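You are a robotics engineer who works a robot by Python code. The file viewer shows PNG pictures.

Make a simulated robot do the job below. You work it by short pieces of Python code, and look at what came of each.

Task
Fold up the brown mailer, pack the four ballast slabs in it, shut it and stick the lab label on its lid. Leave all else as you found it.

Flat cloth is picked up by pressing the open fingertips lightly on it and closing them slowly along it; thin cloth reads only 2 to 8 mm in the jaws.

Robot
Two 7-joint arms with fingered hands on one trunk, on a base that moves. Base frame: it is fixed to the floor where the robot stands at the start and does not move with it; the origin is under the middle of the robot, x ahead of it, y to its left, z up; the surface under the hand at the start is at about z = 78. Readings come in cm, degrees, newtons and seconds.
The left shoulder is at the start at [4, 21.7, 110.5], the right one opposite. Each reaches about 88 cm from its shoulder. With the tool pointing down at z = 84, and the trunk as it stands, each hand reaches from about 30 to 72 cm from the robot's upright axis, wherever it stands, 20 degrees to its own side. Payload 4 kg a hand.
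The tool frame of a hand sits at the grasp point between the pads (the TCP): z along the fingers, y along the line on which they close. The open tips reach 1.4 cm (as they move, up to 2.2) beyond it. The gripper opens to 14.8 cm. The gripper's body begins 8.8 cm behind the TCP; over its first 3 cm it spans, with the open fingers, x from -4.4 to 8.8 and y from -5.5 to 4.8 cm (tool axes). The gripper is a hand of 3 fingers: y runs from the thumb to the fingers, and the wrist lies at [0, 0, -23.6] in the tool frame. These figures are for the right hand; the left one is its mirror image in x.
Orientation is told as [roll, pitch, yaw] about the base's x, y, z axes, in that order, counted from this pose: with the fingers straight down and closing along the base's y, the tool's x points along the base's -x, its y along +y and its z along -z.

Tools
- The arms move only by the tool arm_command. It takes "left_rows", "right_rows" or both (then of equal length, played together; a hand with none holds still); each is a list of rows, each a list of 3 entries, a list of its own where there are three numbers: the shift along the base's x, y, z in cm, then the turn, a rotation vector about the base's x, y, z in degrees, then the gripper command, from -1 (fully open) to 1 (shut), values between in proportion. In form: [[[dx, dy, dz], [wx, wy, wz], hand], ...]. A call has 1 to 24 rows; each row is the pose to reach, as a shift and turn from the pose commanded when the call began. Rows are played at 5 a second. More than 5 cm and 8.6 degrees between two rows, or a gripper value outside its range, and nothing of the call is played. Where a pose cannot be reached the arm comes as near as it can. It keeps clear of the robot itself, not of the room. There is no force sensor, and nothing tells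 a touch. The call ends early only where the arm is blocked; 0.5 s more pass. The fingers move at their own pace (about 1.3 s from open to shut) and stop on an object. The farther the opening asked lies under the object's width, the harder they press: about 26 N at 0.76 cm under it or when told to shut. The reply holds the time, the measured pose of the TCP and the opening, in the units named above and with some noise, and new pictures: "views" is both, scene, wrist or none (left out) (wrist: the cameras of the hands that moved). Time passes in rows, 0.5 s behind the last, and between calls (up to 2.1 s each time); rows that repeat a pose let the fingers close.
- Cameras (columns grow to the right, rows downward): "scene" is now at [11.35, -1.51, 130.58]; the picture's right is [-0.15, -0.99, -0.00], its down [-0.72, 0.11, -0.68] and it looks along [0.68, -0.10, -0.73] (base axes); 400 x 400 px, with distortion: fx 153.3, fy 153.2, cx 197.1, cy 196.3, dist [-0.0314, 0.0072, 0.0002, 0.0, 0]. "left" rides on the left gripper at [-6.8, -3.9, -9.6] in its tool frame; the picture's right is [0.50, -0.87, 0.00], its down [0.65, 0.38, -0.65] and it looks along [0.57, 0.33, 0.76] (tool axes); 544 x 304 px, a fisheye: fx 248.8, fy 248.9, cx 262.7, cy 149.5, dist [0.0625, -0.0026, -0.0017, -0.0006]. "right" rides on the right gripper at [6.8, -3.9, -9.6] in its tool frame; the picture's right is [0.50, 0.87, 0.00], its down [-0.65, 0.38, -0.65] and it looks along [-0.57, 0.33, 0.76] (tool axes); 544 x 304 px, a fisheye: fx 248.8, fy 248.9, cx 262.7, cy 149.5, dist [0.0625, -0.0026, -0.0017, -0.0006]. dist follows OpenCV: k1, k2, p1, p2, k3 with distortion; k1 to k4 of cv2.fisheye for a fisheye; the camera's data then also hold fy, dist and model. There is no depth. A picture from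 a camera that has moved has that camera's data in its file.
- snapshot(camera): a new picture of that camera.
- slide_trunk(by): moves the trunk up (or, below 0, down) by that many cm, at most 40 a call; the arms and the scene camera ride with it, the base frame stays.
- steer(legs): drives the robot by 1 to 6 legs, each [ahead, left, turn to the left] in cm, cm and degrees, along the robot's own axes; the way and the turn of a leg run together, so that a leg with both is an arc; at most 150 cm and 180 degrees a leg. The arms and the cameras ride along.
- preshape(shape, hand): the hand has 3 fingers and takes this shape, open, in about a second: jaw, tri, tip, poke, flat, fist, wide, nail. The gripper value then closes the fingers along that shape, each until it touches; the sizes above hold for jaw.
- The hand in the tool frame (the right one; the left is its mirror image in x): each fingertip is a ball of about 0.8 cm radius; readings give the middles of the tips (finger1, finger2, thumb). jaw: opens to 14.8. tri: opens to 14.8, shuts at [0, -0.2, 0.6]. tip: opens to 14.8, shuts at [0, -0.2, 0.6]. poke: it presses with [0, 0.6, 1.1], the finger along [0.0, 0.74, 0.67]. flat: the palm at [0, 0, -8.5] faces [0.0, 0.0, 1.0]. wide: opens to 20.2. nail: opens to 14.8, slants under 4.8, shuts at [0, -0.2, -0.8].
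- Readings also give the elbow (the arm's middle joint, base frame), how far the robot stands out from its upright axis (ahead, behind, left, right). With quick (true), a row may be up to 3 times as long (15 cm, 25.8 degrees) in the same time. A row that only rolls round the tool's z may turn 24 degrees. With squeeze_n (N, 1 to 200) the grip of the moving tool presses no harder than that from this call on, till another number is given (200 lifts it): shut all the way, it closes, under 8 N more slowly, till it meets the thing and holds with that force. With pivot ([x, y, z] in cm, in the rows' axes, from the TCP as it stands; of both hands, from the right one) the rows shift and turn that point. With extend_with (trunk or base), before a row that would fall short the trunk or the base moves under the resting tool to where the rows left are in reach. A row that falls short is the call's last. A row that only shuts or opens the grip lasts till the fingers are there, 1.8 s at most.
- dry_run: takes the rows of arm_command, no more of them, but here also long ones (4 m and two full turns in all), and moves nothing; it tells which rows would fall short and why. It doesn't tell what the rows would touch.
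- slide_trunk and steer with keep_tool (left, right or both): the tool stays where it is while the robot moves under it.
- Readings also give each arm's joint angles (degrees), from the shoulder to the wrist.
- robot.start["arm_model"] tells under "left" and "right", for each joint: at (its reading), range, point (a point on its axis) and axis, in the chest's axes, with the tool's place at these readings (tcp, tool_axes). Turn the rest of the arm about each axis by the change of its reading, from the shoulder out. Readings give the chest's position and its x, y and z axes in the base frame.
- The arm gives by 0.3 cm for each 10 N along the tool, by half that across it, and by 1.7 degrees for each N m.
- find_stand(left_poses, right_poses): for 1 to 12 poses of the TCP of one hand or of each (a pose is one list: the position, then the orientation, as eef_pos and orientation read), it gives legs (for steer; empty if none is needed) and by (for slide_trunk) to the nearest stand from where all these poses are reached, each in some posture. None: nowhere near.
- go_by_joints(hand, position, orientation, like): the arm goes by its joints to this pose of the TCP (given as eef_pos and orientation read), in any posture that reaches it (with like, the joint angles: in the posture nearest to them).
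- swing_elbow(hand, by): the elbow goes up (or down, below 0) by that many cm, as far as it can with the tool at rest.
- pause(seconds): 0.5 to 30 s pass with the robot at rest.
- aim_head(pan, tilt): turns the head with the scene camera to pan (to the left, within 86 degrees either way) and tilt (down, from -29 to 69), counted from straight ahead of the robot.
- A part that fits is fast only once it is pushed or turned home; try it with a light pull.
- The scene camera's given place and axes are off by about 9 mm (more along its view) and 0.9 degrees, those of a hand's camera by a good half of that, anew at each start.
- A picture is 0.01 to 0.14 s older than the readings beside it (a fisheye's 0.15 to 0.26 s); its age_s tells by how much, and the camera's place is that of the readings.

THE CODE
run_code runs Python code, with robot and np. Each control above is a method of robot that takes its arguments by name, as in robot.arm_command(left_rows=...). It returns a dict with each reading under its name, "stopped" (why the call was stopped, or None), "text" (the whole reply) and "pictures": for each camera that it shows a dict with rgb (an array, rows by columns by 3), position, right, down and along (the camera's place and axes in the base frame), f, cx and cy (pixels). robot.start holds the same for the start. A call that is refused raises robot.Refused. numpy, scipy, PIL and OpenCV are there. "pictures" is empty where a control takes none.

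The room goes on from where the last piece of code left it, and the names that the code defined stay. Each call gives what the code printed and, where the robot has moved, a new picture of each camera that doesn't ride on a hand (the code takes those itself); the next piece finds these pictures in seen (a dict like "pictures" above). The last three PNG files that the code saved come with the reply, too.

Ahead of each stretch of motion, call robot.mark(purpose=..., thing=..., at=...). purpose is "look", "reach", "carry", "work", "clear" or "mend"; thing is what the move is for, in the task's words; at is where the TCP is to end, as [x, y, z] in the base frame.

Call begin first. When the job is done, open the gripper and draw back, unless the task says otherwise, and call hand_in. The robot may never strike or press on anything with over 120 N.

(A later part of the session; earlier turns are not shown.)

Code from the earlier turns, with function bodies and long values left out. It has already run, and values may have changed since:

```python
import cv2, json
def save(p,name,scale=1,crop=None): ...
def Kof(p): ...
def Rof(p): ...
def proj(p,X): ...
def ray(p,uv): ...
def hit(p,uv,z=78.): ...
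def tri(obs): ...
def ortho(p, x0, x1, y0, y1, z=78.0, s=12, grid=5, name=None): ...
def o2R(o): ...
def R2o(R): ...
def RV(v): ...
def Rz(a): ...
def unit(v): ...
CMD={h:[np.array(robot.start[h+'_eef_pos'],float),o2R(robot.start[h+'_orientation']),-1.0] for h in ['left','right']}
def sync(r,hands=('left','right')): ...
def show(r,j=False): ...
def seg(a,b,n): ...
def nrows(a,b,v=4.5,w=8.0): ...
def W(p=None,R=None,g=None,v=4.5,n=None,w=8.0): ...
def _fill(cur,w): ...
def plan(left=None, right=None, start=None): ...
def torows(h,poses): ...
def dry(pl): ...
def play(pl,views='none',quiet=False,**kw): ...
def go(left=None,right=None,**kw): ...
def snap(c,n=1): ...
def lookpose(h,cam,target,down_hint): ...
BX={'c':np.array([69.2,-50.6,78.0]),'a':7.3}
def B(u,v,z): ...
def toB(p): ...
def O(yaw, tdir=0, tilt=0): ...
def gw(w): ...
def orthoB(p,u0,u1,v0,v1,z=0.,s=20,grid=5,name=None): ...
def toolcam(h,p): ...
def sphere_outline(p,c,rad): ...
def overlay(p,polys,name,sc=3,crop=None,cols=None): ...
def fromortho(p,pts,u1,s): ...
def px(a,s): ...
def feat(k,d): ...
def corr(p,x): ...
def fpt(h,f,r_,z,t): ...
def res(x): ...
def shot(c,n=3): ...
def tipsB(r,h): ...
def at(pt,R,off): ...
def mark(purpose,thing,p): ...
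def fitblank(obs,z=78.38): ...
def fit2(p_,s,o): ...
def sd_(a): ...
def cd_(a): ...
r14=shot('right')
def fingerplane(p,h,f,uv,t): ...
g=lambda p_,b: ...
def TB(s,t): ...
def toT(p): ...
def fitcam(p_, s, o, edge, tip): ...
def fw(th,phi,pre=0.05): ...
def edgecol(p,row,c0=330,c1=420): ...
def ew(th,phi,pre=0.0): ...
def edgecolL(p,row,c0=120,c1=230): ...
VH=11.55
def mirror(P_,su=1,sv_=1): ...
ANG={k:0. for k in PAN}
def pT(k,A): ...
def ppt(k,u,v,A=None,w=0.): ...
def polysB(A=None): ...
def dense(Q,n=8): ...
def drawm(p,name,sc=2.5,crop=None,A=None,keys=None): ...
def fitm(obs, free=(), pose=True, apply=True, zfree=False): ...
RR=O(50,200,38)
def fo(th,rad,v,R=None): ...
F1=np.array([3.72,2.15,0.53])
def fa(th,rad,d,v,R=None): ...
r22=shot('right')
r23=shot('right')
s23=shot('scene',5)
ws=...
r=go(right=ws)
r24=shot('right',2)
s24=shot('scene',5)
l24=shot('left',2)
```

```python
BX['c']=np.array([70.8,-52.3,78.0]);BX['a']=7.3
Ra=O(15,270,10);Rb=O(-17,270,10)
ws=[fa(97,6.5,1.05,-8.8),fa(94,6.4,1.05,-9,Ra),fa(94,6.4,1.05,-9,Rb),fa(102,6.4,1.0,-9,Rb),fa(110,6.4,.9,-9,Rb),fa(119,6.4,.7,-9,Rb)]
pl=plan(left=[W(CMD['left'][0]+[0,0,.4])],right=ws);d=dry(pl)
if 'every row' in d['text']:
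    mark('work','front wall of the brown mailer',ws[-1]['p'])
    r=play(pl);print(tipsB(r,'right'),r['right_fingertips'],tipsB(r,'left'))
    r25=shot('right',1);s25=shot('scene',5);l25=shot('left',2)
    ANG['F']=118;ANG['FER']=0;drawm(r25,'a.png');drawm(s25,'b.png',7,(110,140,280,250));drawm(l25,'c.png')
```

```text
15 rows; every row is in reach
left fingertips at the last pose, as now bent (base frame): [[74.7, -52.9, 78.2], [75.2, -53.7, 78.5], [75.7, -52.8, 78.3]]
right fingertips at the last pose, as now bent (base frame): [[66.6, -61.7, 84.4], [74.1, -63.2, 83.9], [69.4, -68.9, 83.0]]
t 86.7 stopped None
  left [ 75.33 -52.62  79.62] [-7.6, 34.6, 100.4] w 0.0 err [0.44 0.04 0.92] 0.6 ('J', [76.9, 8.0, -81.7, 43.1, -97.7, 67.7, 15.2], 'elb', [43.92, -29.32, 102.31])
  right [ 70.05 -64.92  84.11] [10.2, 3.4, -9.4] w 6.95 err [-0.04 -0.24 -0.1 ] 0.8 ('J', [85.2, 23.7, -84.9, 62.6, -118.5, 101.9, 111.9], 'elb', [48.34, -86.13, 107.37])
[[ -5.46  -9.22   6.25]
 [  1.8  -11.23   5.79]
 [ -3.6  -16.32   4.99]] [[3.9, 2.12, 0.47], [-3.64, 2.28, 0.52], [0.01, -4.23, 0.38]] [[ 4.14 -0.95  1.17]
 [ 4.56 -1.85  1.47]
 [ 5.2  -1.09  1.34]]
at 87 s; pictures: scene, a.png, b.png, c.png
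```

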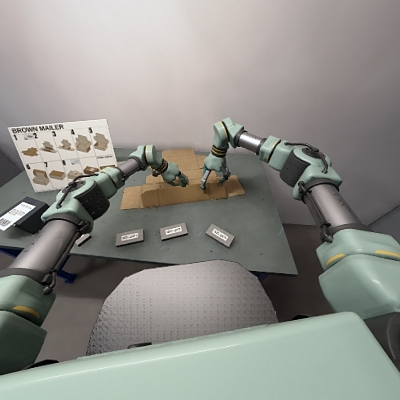

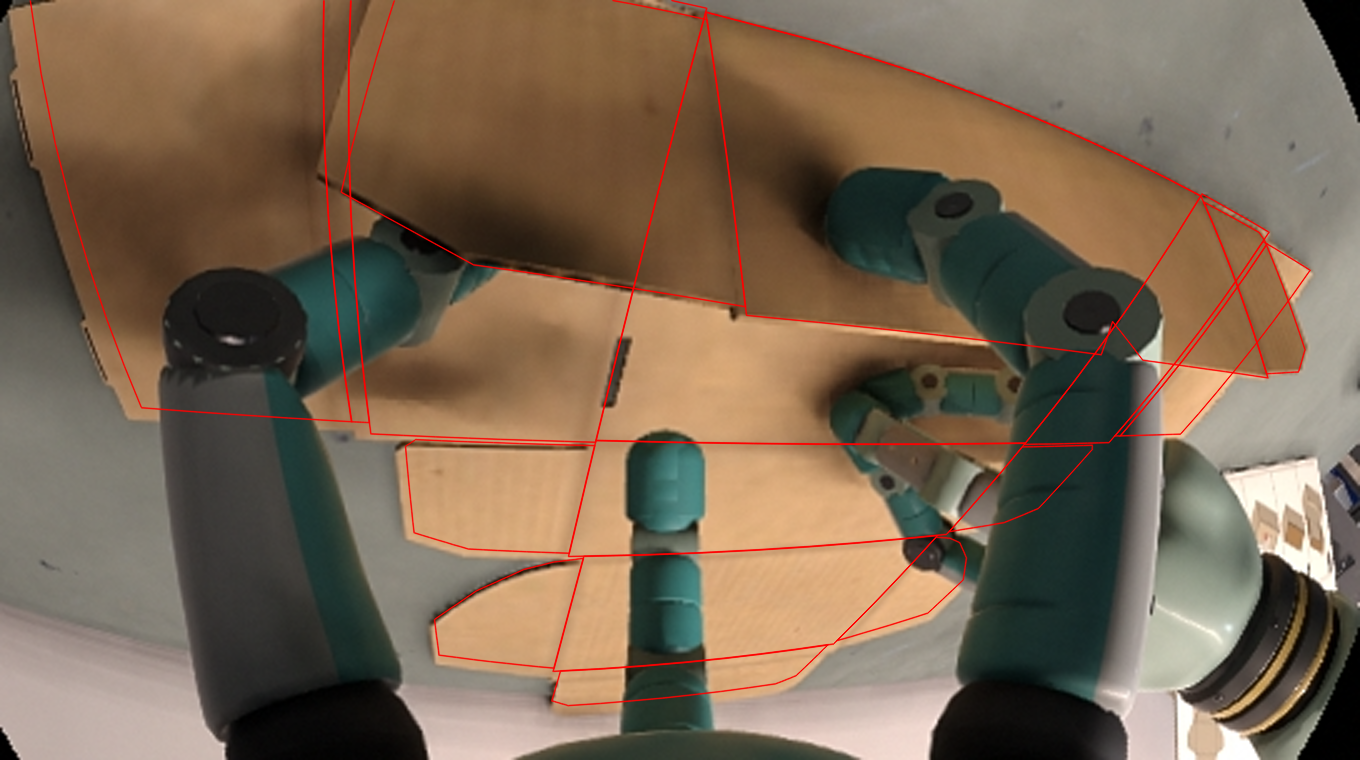

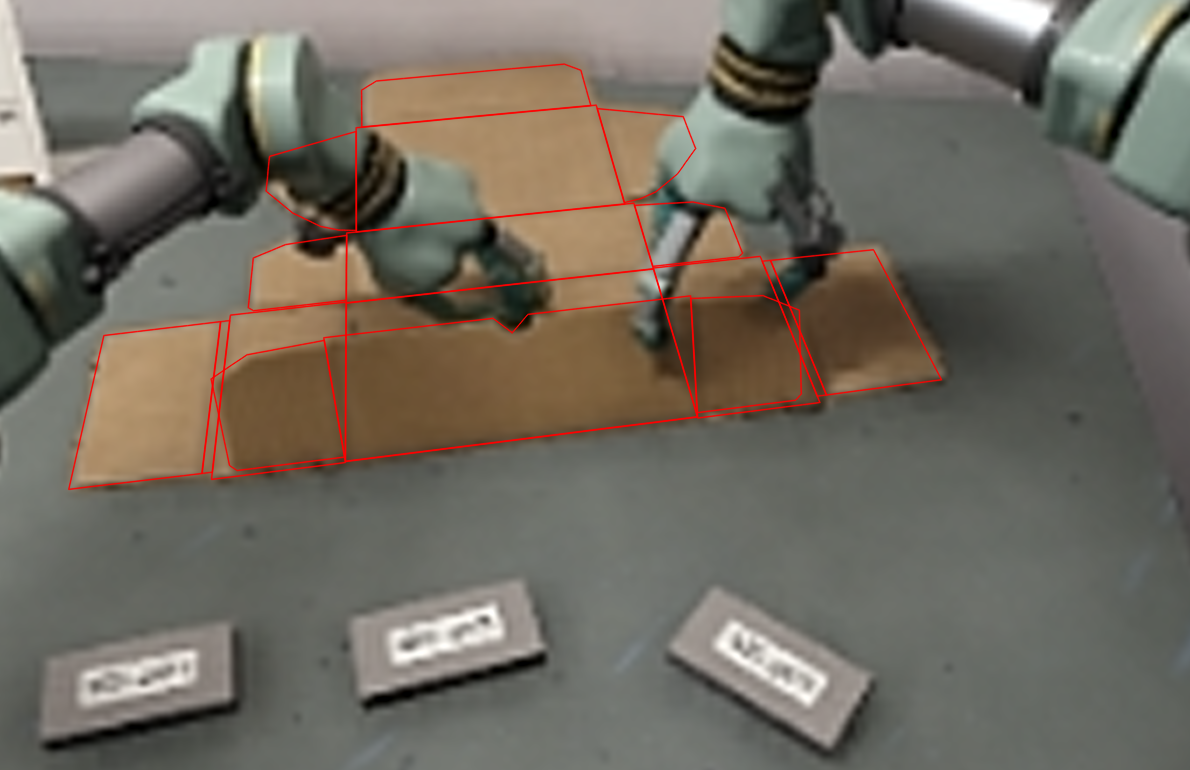

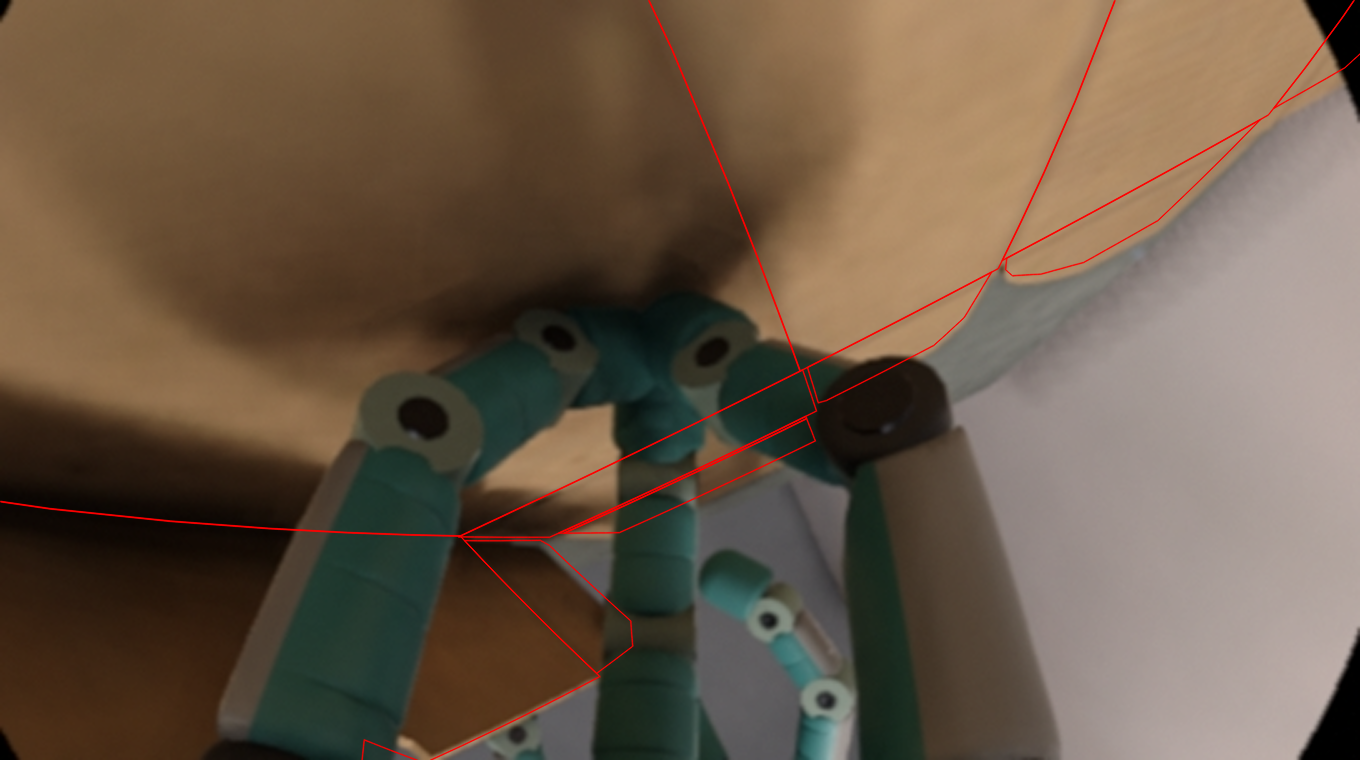

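```python
for nm,s,dj,mj in (('w10',3,(1207,235),(1343,381)),('w7',2.5,(944,214),(1084,316)),('w14',3,(1283,209),(1339,379))):
    print(nm,fingerplane(r14,'right','f1',px(dj,s),.76),fingerplane(r14,'right','f1',px(mj,s),.51))
def fjoints(w,shape='jaw'):
    r_=w/2+.8
    rs=[0.8,4.3,5.8,8.2]
    dj=np.array([np.interp(r_,rs,[2.53,5.55,6.6,7.8]),np.interp(r_,rs,[-1.03,-1.45,-1.6,-1.73])])
    mj=np.array([np.interp(r_,rs,[4.1,6.45,6.95,6.8]),np.interp(r_,rs,[-3.73,-4.45,-4.7,-4.68])])
    tp=np.array([r_,.6])
    if shape=='nail' and w<7:
        k=np.clip((7-w)/2.4,0,1);dn_=np.array([r_+2.1,-1.75]);mn=np.array([np.interp(r_,[.8,3.1],[5.2,6.6]),-4.3])
        tp=tp*(1-k)+k*np.array([r_,-.8]);dj=dj*(1-k)+k*dn_;mj=mj*(1-k)+k*mn
    return tp,dj,mj,np.array([3.6,-9.2])
def handsph(h,w,shape='jaw'):
    out=[];m=np.array([1 if h=='right' else -1,1,1.])
    for nm,a in (('f1',30),('f2',150),('th',-90)):
        e=np.array([cd_(a),sd_(a),0])*m;J=[e*j[0]+[0,0,j[1]] for j in fjoints(w,shape)]
        out.append((nm+'tip',J[0],.8))
        for i,(n,rad) in enumerate(((2,.82),(3,.85),(4,.95))):
            for t in np.arange(1,n+1)/n: out.append((nm+'L%d'%(i+1),J[i]+(J[i+1]-J[i])*t,rad))
        for z,rr_,rad in ((-10.3,3.2,1.7),(-12.2,2.6,2.1)): out.append(('body',e*rr_+[0,0,z],rad))
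        for z,rr_,rad in ((-10.3,2.2,1.7),): out.append(('body',-e*rr_+[0,0,z],rad))
    out+=[('body',np.array([0,0,-10.3]),1.8),('body',np.array([0,0,-13.3]),3.8),('wrist',np.array([0,0,-17.]),3.3),('wrist',np.array([0,0,-20.5]),4.2),('wrist',np.array([0,0,-24]),5.5)]
    out+=[('cam',np.array([7.2,-4.1,-10.8])*m,2.0),('cam',np.array([5,-2.9,-13.0])*m,1.5)]
    return out
def polydist(Pts,Q):
    n=unit(np.cross(Q[1]-Q[0],Q[-1]-Q[0]) if np.linalg.norm(np.cross(Q[1]-Q[0],Q[-1]-Q[0]))>1e-6 else np.cross(Q[2]-Q[0],Q[-1]-Q[0]))
    e1=unit(Q[1]-Q[0]);e2=np.cross(n,e1);M=np.array([e1,e2,n]);q=((Q-Q[0])@M.T)[:,:2].astype(np.float32);p=(Pts-Q[0])@M.T
    d=np.array([cv2.pointPolygonTest(q.reshape(-1,1,2),(float(a),float(b)),True) for a,b,_ in p])
    return np.hypot(np.maximum(-d,0),p[:,2])
def clear(h,p,R,w,A=None,shape='jaw',thr=0.6,table=True):
    sp=handsph(h,w,shape);C=np.array([toB(p+R@c) for _,c,_ in sp]);rad=np.array([s[2] for s in sp]);res={}
    ds={k:polydist(C,Q)-rad-.1 for k,Q in polysB(A).items()}
    if table: ds['table']=C[:,2]-rad
    for k,d in ds.items():
        for (nm,_,_),x_ in zip(sp,d):
            if x_<thr and x_<res.get((k,nm),9): res[(k,nm)]=x_
    return {a+':'+b:round(float(v),1) for (a,b),v in sorted(res.items(),key=lambda t:t[1])[:7]}
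def hh(pl_,Rl,wl,pr_,Rr_,wr):
    a=handsph('left',wl);b=handsph('right',wr)
    A_=np.array([pl_+Rl@c for _,c,_ in a]);B_=np.array([pr_+Rr_@c for _,c,_ in b])
    D=np.linalg.norm(A_[:,None]-B_[None],axis=2)-np.array([s[2] for s in a])[:,None]-np.array([s[2] for s in b])[None]
    i,j=np.unravel_index(D.argmin(),D.shape);return round(float(D[i,j]),1),a[i][0],b[j][0]
def frame(h,wristdir,f,fdir):
    # tool axes (base frame) from box-frame directions: toward the wrist, and from the axis toward finger f
    z=-unit(wristdir);e=np.array(fdir,float);e=unit(e-z*(e@z));n=np.cross(z,e)
    a={'f1':30,'f2':150,'th':-90}[f]
    if h=='left' and f!='th': a=180-a
    x_=e*cd_(a)-n*sd_(a);y_=e*sd_(a)+n*cd_(a)
    return Rz(BX['a'])@np.array([x_,y_,z]).T
def tipT(h,f,w,shape='jaw'):
    a={'f1':30,'f2':150,'th':-90}[f];t=fjoints(w,shape)[0]
    return np.array([cd_(a)*t[0]*(1 if h=='right' else -1),sd_(a)*t[0],t[1]])
ANG['F']=89;ANG['FER']=26
def backstate(th):
    m=min(th,28)/28;A=dict(ANG);A.update(K=th,lid=13*m,DR=11*m);return A
sv=dict(BX);BX['c']=np.array([61.7,-50.8,78]);BX['a']=5
for hold,td,tl,yw in (((-2,9),90,40,90),((-2.5,10.5),90,40,90),((-2.5,10.5),90,45,60),((-2,10.5),100,42,100),((0,21),90,35,90)):
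    R=O(yw,td,tl);p=at((*hold,1.3),R,[0,0,.6]);print(hold,td,tl,yw,[clear('left',p,R,0,backstate(t),thr=.3,table=False) for t in (100,118)])
BX.update(sv)
```

```text
w10 [ 6.68 -1.64] [ 6.83 -4.73]
w7 [ 5.64 -1.42] [ 6.46 -4.46]
w14 [ 7.79 -1.78] [ 6.81 -4.68]
(-2, 9) 90 40 90 [{'base:f1tip': -0.3, 'base:f1L1': -0.2, 'SL:f1L1': -0.1, 'base:thtip': 0.1, 'SL:f1L2': 0.3}, {'DL:body': -2.3, 'DL:wrist': -1.3, 'base:f1tip': -0.3, 'base:f1L1': -0.2, 'SL:f1L1': -0.1, 'DL:thL3': -0.0, 'base:thtip': 0.1}]
(-2.5, 10.5) 90 40 90 [{'base:f1tip': -0.3, 'SL:f1L1': -0.2, 'SL:f1tip': -0.1, 'base:f1L1': -0.0, 'base:thtip': 0.1, 'SL:f1L2': 0.3}, {'DL:body': -1.6, 'base:f1tip': -0.3, 'SL:f1L1': -0.2, 'SL:f1tip': -0.1, 'base:f1L1': -0.0, 'base:thtip': 0.1, 'DL:wrist': 0.2}]
(-2.5, 10.5) 90 45 60 [{'SL:f1L1': -0.6, 'base:f1tip': -0.5, 'SL:f1L2': -0.3, 'SL:f1tip': -0.2, 'base:f1L1': -0.1}, {'DL:body': -0.8, 'SL:f1L1': -0.6, 'base:f1tip': -0.5, 'SL:f1L2': -0.3, 'SL:f1tip': -0.2, 'base:f1L1': -0.1, 'DL:thL3': 0.2}]
(-2, 10.5) 100 42 100 [{'base:f1tip': -0.4, 'SL:f1L1': -0.3, 'base:f1L1': -0.2, 'SL:f1tip': -0.1, 'base:thtip': 0.1, 'SL:f1L2': 0.2}, {'DL:body': -0.6, 'base:f1tip': -0.4, 'SL:f1L1': -0.3, 'base:f1L1': -0.2, 'SL:f1tip': -0.1, 'base:thtip': 0.1, 'SL:f1L2': 0.2}]
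(0, 21) 90 35 90 [{'IL:f1tip': -0.3, 'IL:f1L1': -0.1, 'IL:thtip': 0.1, 'TL:thtip': 0.2, 'TL:f1tip': 0.2}, {'IL:f1tip': -0.3, 'IL:f1L1': -0.1, 'IL:thtip': 0.1, 'TL:thtip': 0.2, 'TL:f1tip': 0.2}]
at 87 s; pictures: none, as the robot has not moved
```

```python
BX['c']=np.array([70.9,-52.45,78.0]);BX['a']=7.1
RL=O(90,90,20);PZ=np.array([0,0,.6])
Rr=[fa(100,6.4,1.05,-9,Rb),fa(84,6.8,1.05,-9,Rb),W(at((-9,-10,11),Rb,F1)),W(B(-3,-24,13),O(30,230,30),gw(5))]
L=[W(),W(),W(at((2,1.5,7),RL,PZ),RL,gw(2)),W(at((-8.6,3.5,11.5),RL,PZ),RL,gw(5))]
pl=plan(left=L,right=Rr);d=dry(pl)
for i in range(len(pl['left'])):
    c=clear('left',*pl['left'][i][:2],(1-pl['left'][i][2])*7.4,thr=.3);print(i,c,hh(*pl['left'][i][:2],3,*pl['right'][i][:2],7)) if i>2 else 0
```

```text
12 rows; every row is in reach
left fingertips at the last pose, as now bent (base frame): [[61.6, -49.9, 89.6], [62.1, -50.8, 89.6], [62.7, -50.0, 89.5]]
right fingertips at the last pose, as now bent (base frame): [[66.9, -77.0, 89.1], [72.4, -73.1, 92.7], [73.8, -79.9, 89.9]]
3 {} (8.7, 'f2L2', 'f2L1')
4 {} (9.4, 'f2L2', 'f2L1')
5 {} (10.8, 'f2L2', 'f2L1')
6 {} (12.4, 'f2L2', 'f2tip')
7 {} (14.1, 'f2L2', 'f2L1')
8 {} (15.9, 'f2L2', 'f2L1')
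9 {'F:f1tip': 0.3} (17.8, 'f2L2', 'f2L1')
10 {} (19.7, 'f2L2', 'f2L1')
11 {} (21.7, 'f2L2', 'f2L1')
at 87 s; pictures: scene
```

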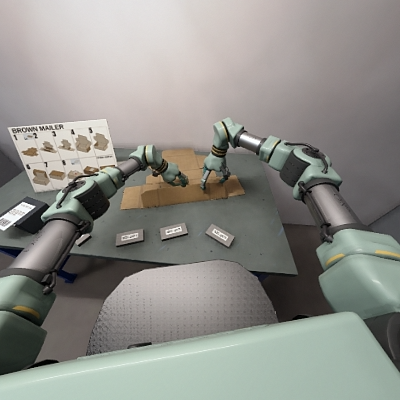

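```python
L=[W(),W(),W(at((1,1.5,8.5),RL,PZ),RL,gw(2)),W(at((-8.6,3.5,11.8),RL,PZ),RL,gw(5))]
pl=plan(left=L,right=Rr)
mark('reach','front wall of the brown mailer',L[-1]['p'])
r=play(pl);print(tipsB(r,'left'))
s26=shot('scene',5);l26=shot('left');r26=shot('right')
drawm(r26,'a.png');drawm(s26,'b.png',7,(110,140,280,250));drawm(l26,'c.png')
```

```text
t 90.9 stopped None
  left [ 61.78 -49.92  90.29] [0.2, 20.1, 97.5] w 5.01 err [-0.13 -0.08 -0.07] 0.4 ('J', [93.0, 22.0, -90.1, 83.6, -103.5, 87.3, 36.5], 'elb', [42.51, -20.66, 111.82])
  right [ 71.12 -76.73  91.02] [11.7, -28.1, 34.2] w 4.94 err [ 0.23 -0.09  0.02] 0.5 ('J', [83.4, 50.5, -75.9, 84.4, -108.9, 82.7, 66.7], 'elb', [40.56, -101.71, 108.06])
[[-10.35   6.14  10.75]
 [-10.27   0.7   12.72]
 [ -5.38   3.5   11.72]]
at 91 s; pictures: scene, a.png, b.png, c.png
```

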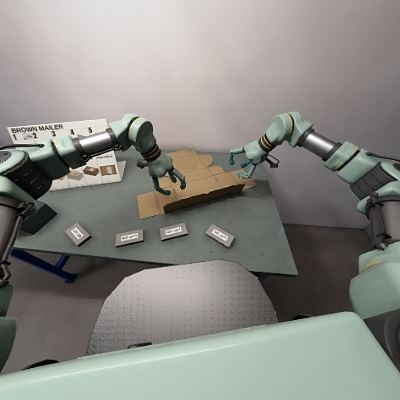

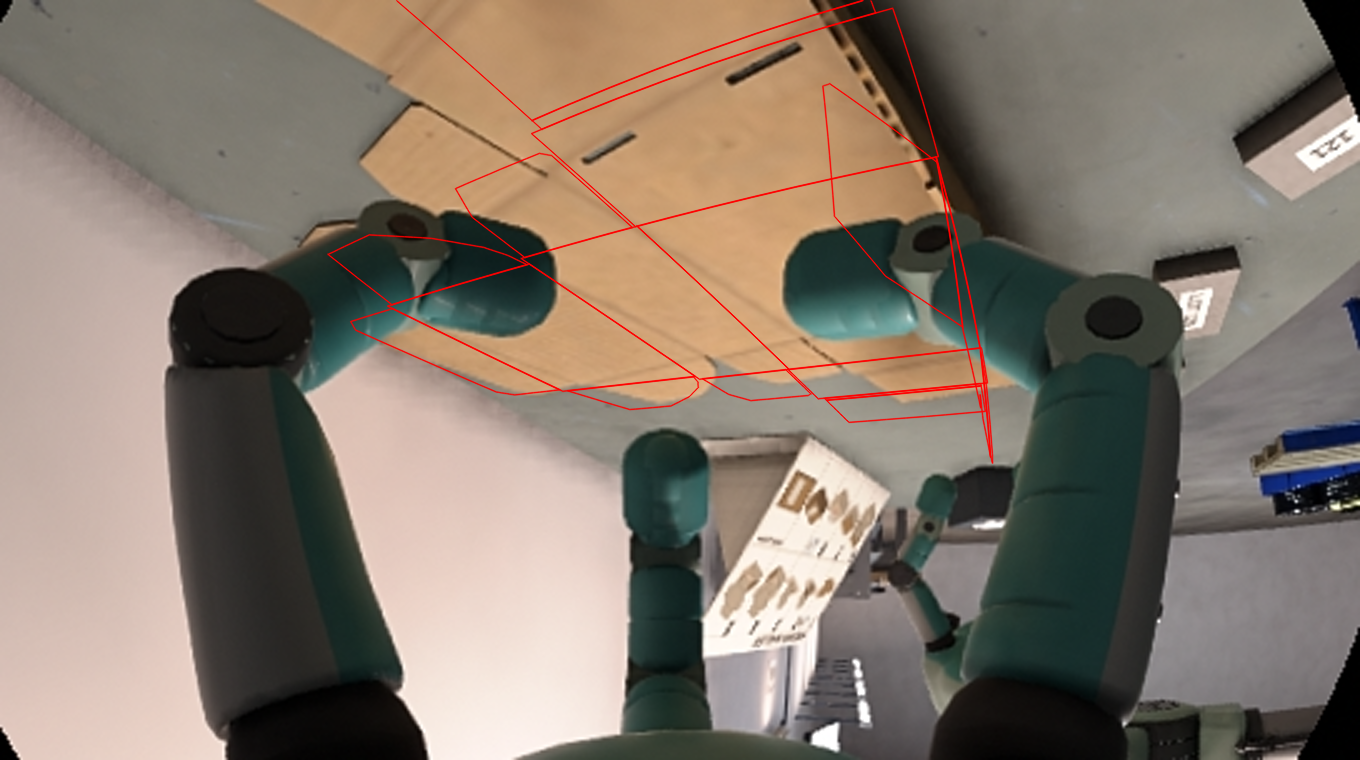

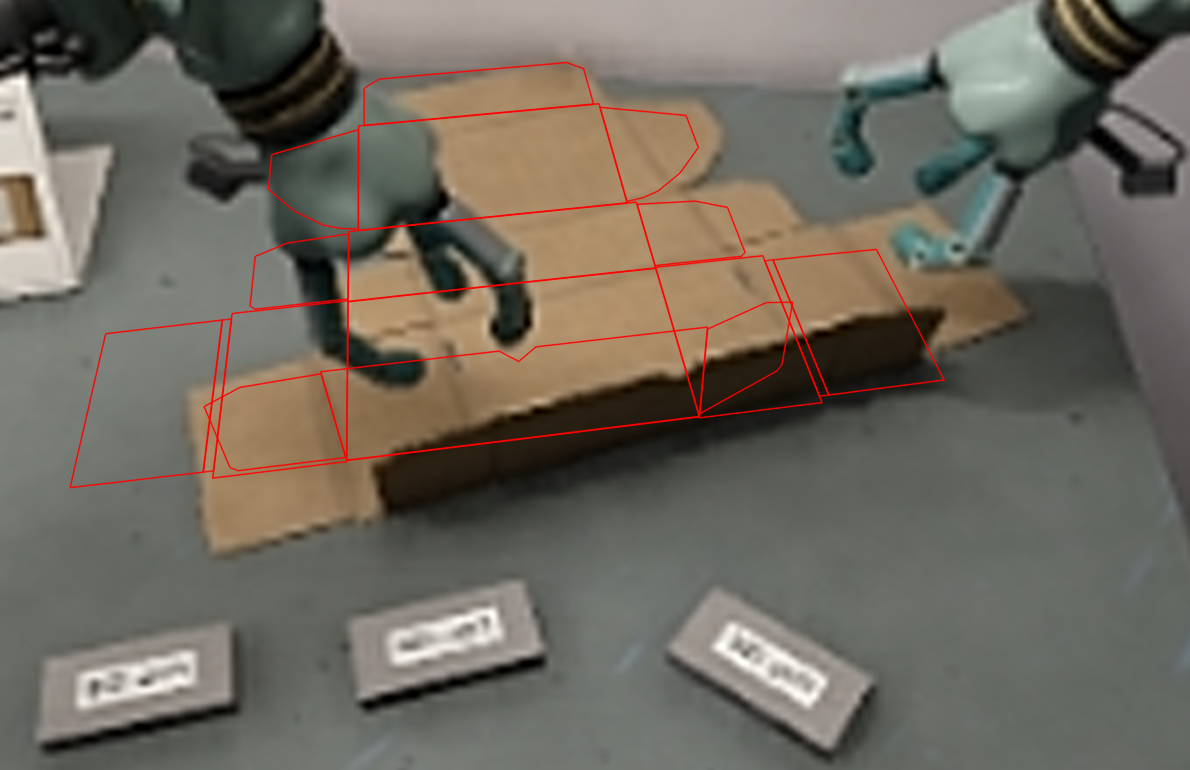

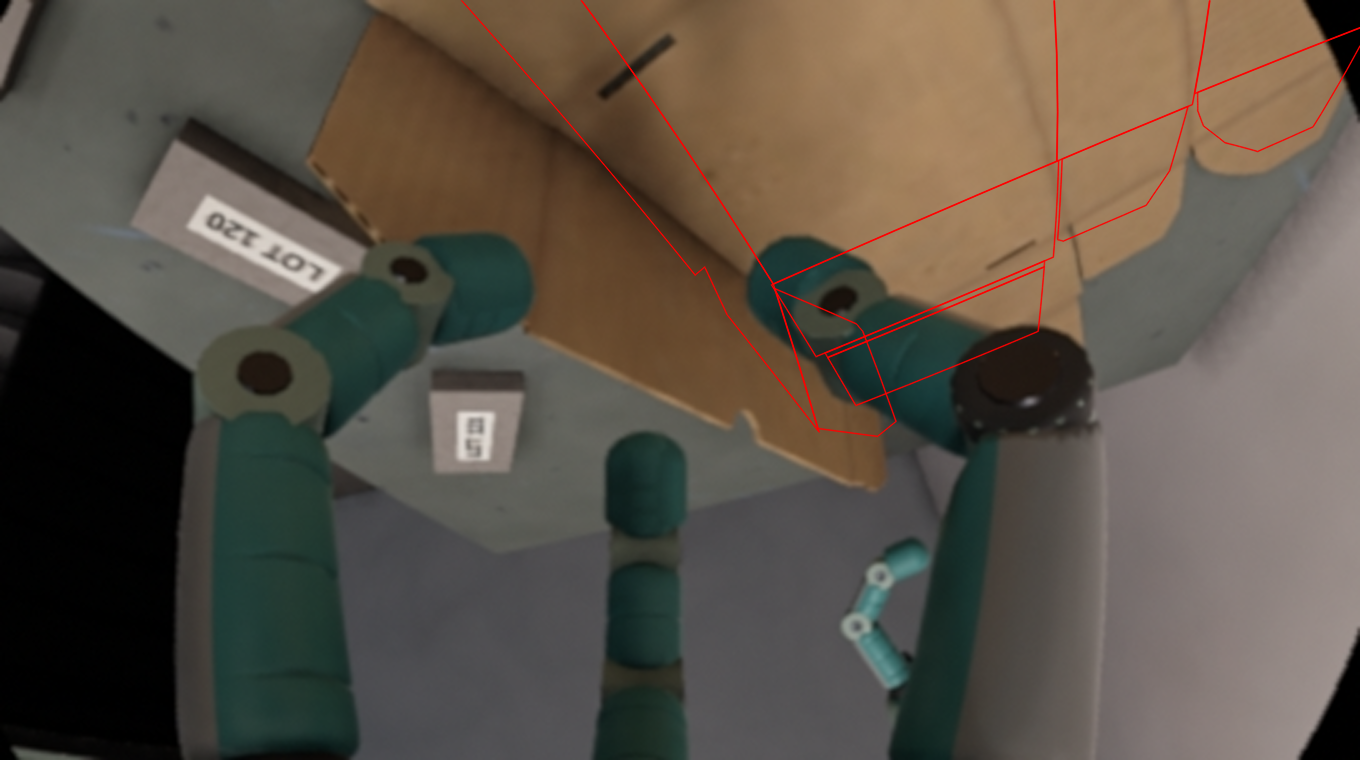

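```python
BX['c']=np.array([71,-60,78.]);BX['a']=19;ANG['F']=70;ANG['FER']=0
fitm([(r26,2.5,[('base',-5.64,-11.18,(800,48)),('base',-2.45,-11.18,(729,80)),('base',2.45,-11.18,(635,137)),('base',5.64,-11.18,(585,161)),('base',7.87,-11.6,(546,175)),('KER',14.2,-18.7,(360,160)),('SR',7.8,-20.1,(388,78)),('base',7.87,11.6,(801,339)),('F',-15.97,-VH,(932,186))]),
      (l26,2.5,[('base',-5.64,11.18,(602,96)),('base',-2.45,11.18,(673,38)),('FEL',-14.2,18.7,(310,160)),('F',-15.97,VH,(526,328)),('F',-15.97,1.1,(731,427)),('F',-15.97,-1.1,(759,441)),('base',2.45,-11.18,(988,268)),('base',5.64,-11.18,(1034,243)),('base',7.87,-11.6,(1070,227)),('K',16.1,-10.8,(1192,147)),('FER',-14.2,-18.7,(884,476))])],['F','FER','FEL'])
drawm(r26,'a.png');drawm(s26,'b.png',7,(110,140,280,250));drawm(l26,'c.png')
```

```text
pose [ 70.68 -60.17] 18.66 {'F': 77.5, 'FER': -4.0, 'FEL': -0.8} dz [0.23 0.01] res [ 0.8 -1.8  0.1  0.2  0.4 -2.2  0.3 -0.2  0.9 -0.1  0.3  0.5  1.1  1.3  1.5 -0.3  1.5  0.8  1.2 -0.5  1.3 -0.8  1.5  0.8  1.1  1.3  0.2  0.   0.2
 -0.4 -0.3 -0.4  0.8 -1.3  0.4 -1.  -0.3 -0.2  0.1  0.9]
at 91 s; pictures: a.png, b.png, c.png
```

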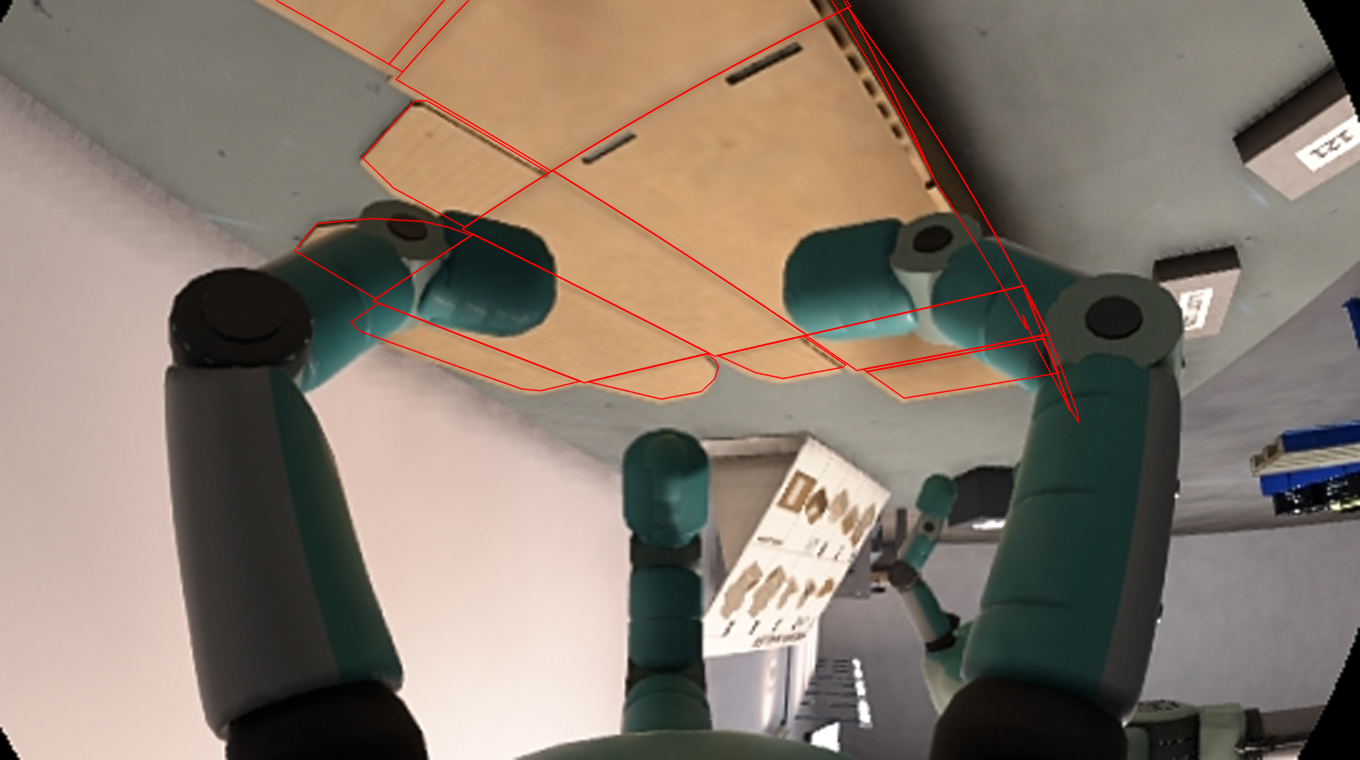

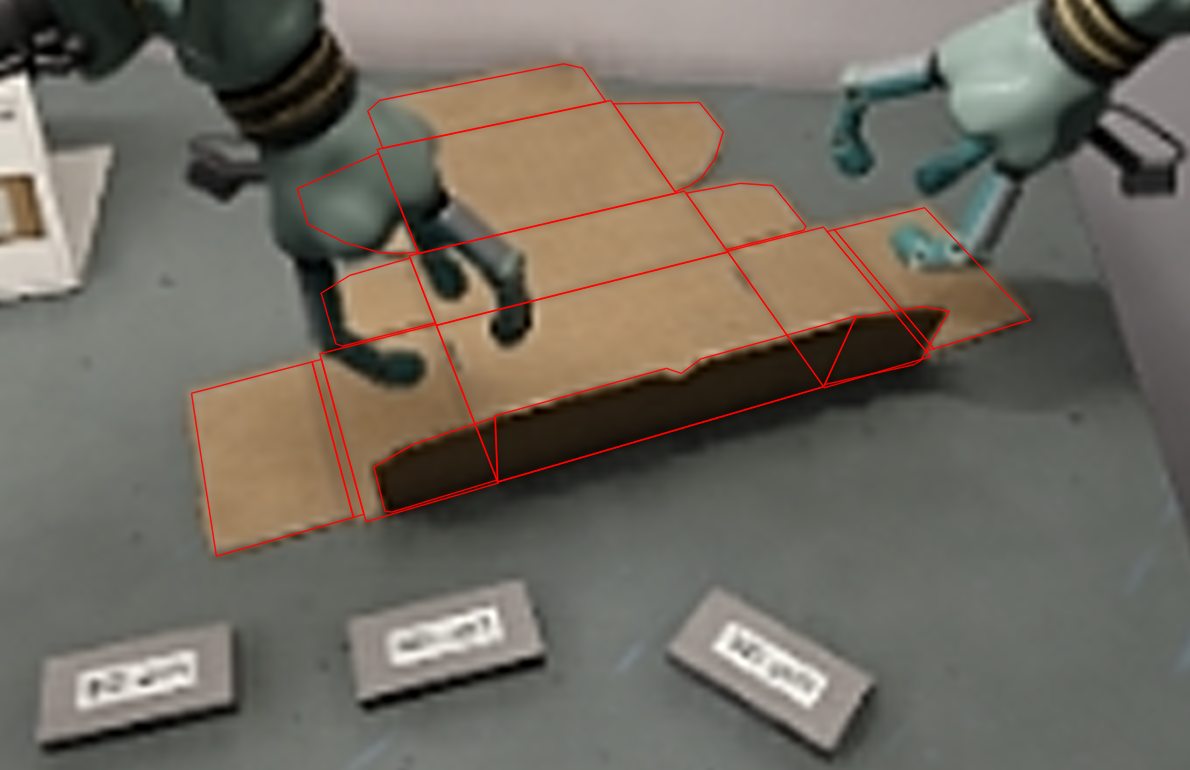

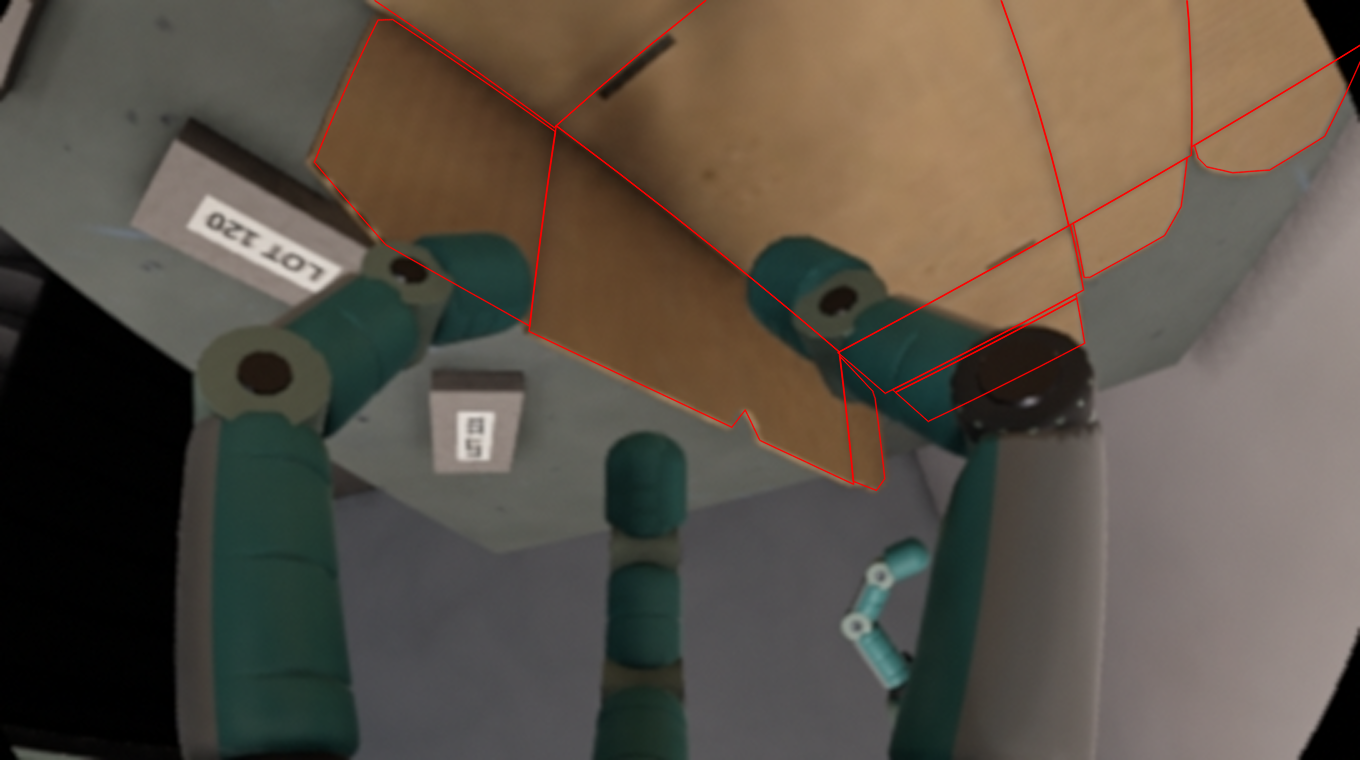

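```python
BX['c']=np.array([70.66,-60.12,78.0])
RL=O(90,130,18);PP=np.array([0,-.3,.6])
g0=ppt('F',-7.7-6.1,3.3,w=-.12);print(g0)
up=unit(ppt('F',-16,0)-ppt('F',-8,0))
L=[W(at(g0+up*5.2+[-.9,0,0],RL,PP),RL),W(at(g0+[-.9,0,0],RL,PP),v=2.5),W(at(g0,RL,PP),g=1,n=4),W(n=3)]
pl=plan(left=L);d=dry(pl)
for i in range(len(pl['left'])): print(i,clear('left',*pl['left'][i][:2],5,thr=.3))
mark('reach','front wall of the brown mailer',L[2]['p'])
r=play(pl,squeeze_n=200);print(tipsB(r,'left'),r['left_fingertips'])
l27=shot('left');drawm(l27,'a.png')
```

```text
[-9.14  3.3   6.23]
13 rows; every row is in reach
left fingertips at the last pose, as now bent (base frame): [[58.4, -58.0, 83.1], [60.1, -63.3, 84.5], [63.7, -59.0, 84.8]]
0 {}
1 {}
2 {}
3 {}
4 {}
5 {}
6 {}
7 {}
8 {}
9 {}
10 {}
11 {}
12 {}
t 94.1 stopped None
  left [ 60.53 -59.97  84.64] [-11.5, 13.5, 107.4] w 0.21 err [ 0.02 -0.05 -0.1 ] 0.4 ('J', [91.8, 6.6, -97.5, 89.8, -125.9, 83.7, 75.1], 'elb', [44.72, -29.92, 110.92])
  right [ 71.1  -76.76  91.03] [11.7, -28.1, 34.2] w 4.94 err [ 0.21 -0.12  0.03] 0.5 ('J', [83.5, 50.5, -75.9, 84.5, -109.0, 82.8, 66.8], 'elb', [40.56, -101.71, 108.06])
[[-9.94  3.78  5.95]
 [-9.91  2.75  6.08]
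 [-8.64  3.26  6.31]] [[-0.54, 0.51, 0.49], [0.49, 0.48, 0.61], [0.02, -0.82, 0.52]]
at 94 s; pictures: scene, a.png
```

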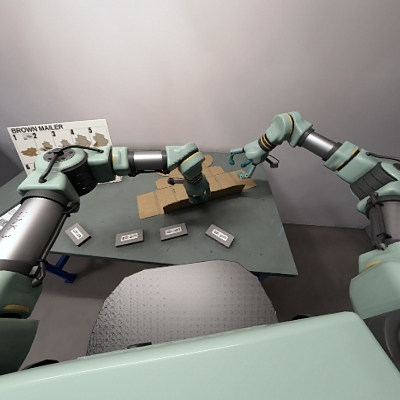

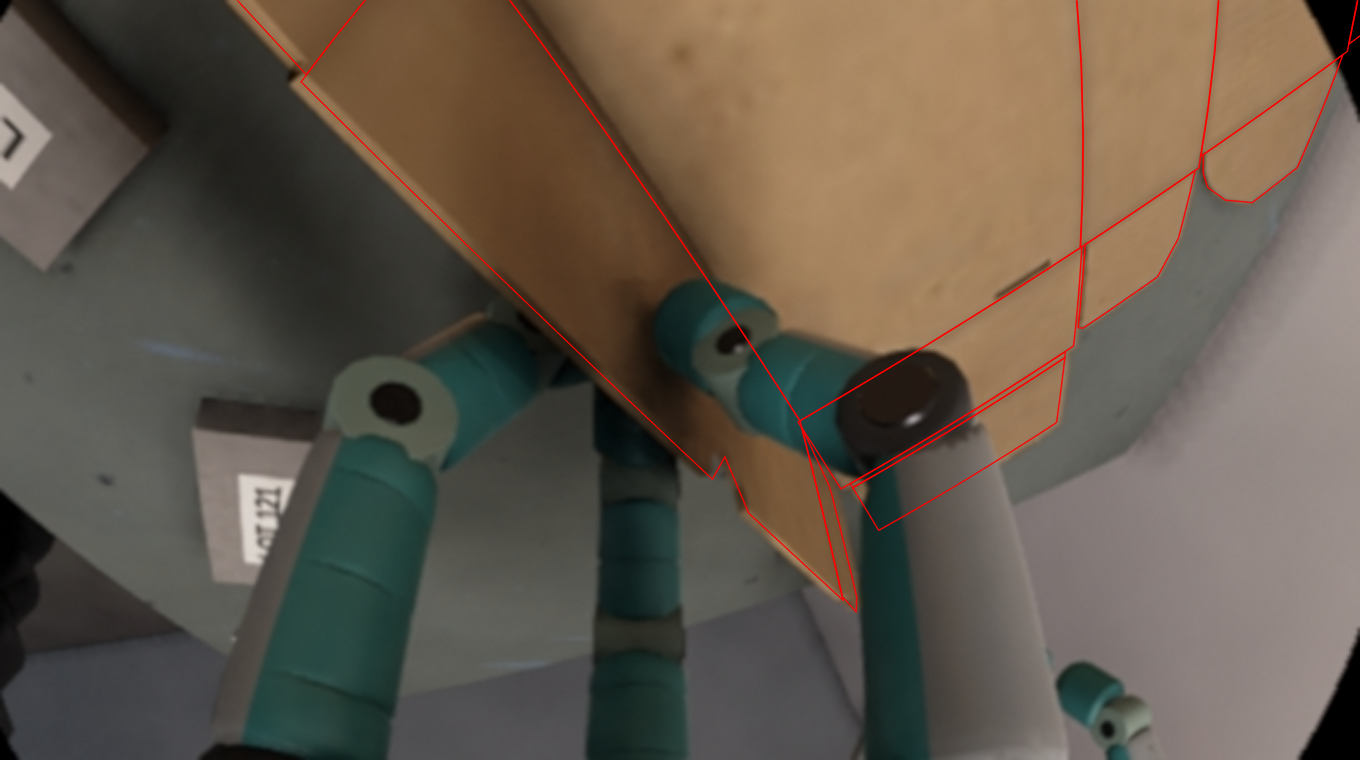

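```python
Rrel=Rz(-BX['a'])@CMD['left'][1];grel=g0-np.array([-7.7,0,0])
def hold(hx,hy,hz,a,pit,rol):
    Rb=Rz(a)@RV([0,pit,0])@RV([-rol,0,0]);R=Rb@Rrel
    return W(np.array([hx,hy,78+hz])+Rb@grel-R@PP,R,v=2.5)
L=[hold(62,-62,3.5,17,4,0),hold(58.5,-57,9,10,11,3),hold(56.2,-53,12,4,15,6)]
BX['c']=np.array([62.2,-52.45,78.0]);BX['a']=4.0
def dusthand(A,beta,gam,back=0.,fl=(23,-14.5),d=1.05):
    Rp,tp=pT('DR',A);rh,vh,nh=Rp.T
    wd=cd_(beta)*(-vh*cd_(gam)+rh*sd_(gam))+sd_(beta)*nh
    R=frame('right',wd,'f1',-nh);pt=ppt('DR',*fl,A,w=-d)+back*unit(-vh*cd_(gam)+rh*sd_(gam))
    return W(at(pt,R,tipT('right','f1',7)),R)
A0=dict(ANG);A0.update(K=0,lid=0,DR=0)
w0=dusthand(A0,33,-42,back=9);w0['p']=w0['p']+[0,0,7];w0['g']=gw(7)
pl=plan(left=L,right=[W(),W(CMD['right'][0]+[0,-2,2]),w0]);d=dry(pl);print(R2o(w0['R']),w0['p'])
if 'every row' in d['text']:
    mark('carry','brown mailer',L[-1]['p'])
    r=play(pl);print(r['left_fingertips'])
    s28=shot('scene',5);l28=shot('left');r28=shot('right')
    save(r28,'a.png',2.5);save(s28,'b.png',6,(100,120,300,260));save(l28,'c.png',2.5)
```

```text
13 rows; every row is in reach
left fingertips at the last pose, as now bent (base frame): [[55.2, -48.7, 95.9], [55.3, -49.7, 96.2], [56.6, -49.1, 96.0]]
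right fingertips at the last pose, as now bent (base frame): [[80.3, -73.0, 85.9], [79.8, -69.2, 90.0], [84.2, -72.6, 90.0]]
[-37.59 -46.58  98.67] [ 81.75 -70.95  88.18]
t 98.3 stopped None
  left [ 55.99 -48.98  96.53] [4.3, 19.1, 98.0] w 0.24 err [ 0.22 -0.08 -0.08] 0.4 ('J', [99.4, 26.5, -87.9, 94.2, -99.3, 94.5, 41.0], 'elb', [40.67, -17.99, 116.03])
  right [ 81.87 -71.24  88.41] [-37.2, -46.5, 98.5] w 6.96 err [ 0.12 -0.29  0.23] 0.3 ('J', [68.3, 40.0, -62.4, 65.3, -93.0, 52.3, 8.1], 'elb', [43.04, -96.34, 100.7])
[[-0.57, 0.4, 0.35], [0.38, 0.39, 0.54], [0.02, -0.82, 0.52]]
at 98 s; pictures: scene, a.png, b.png, c.png
```

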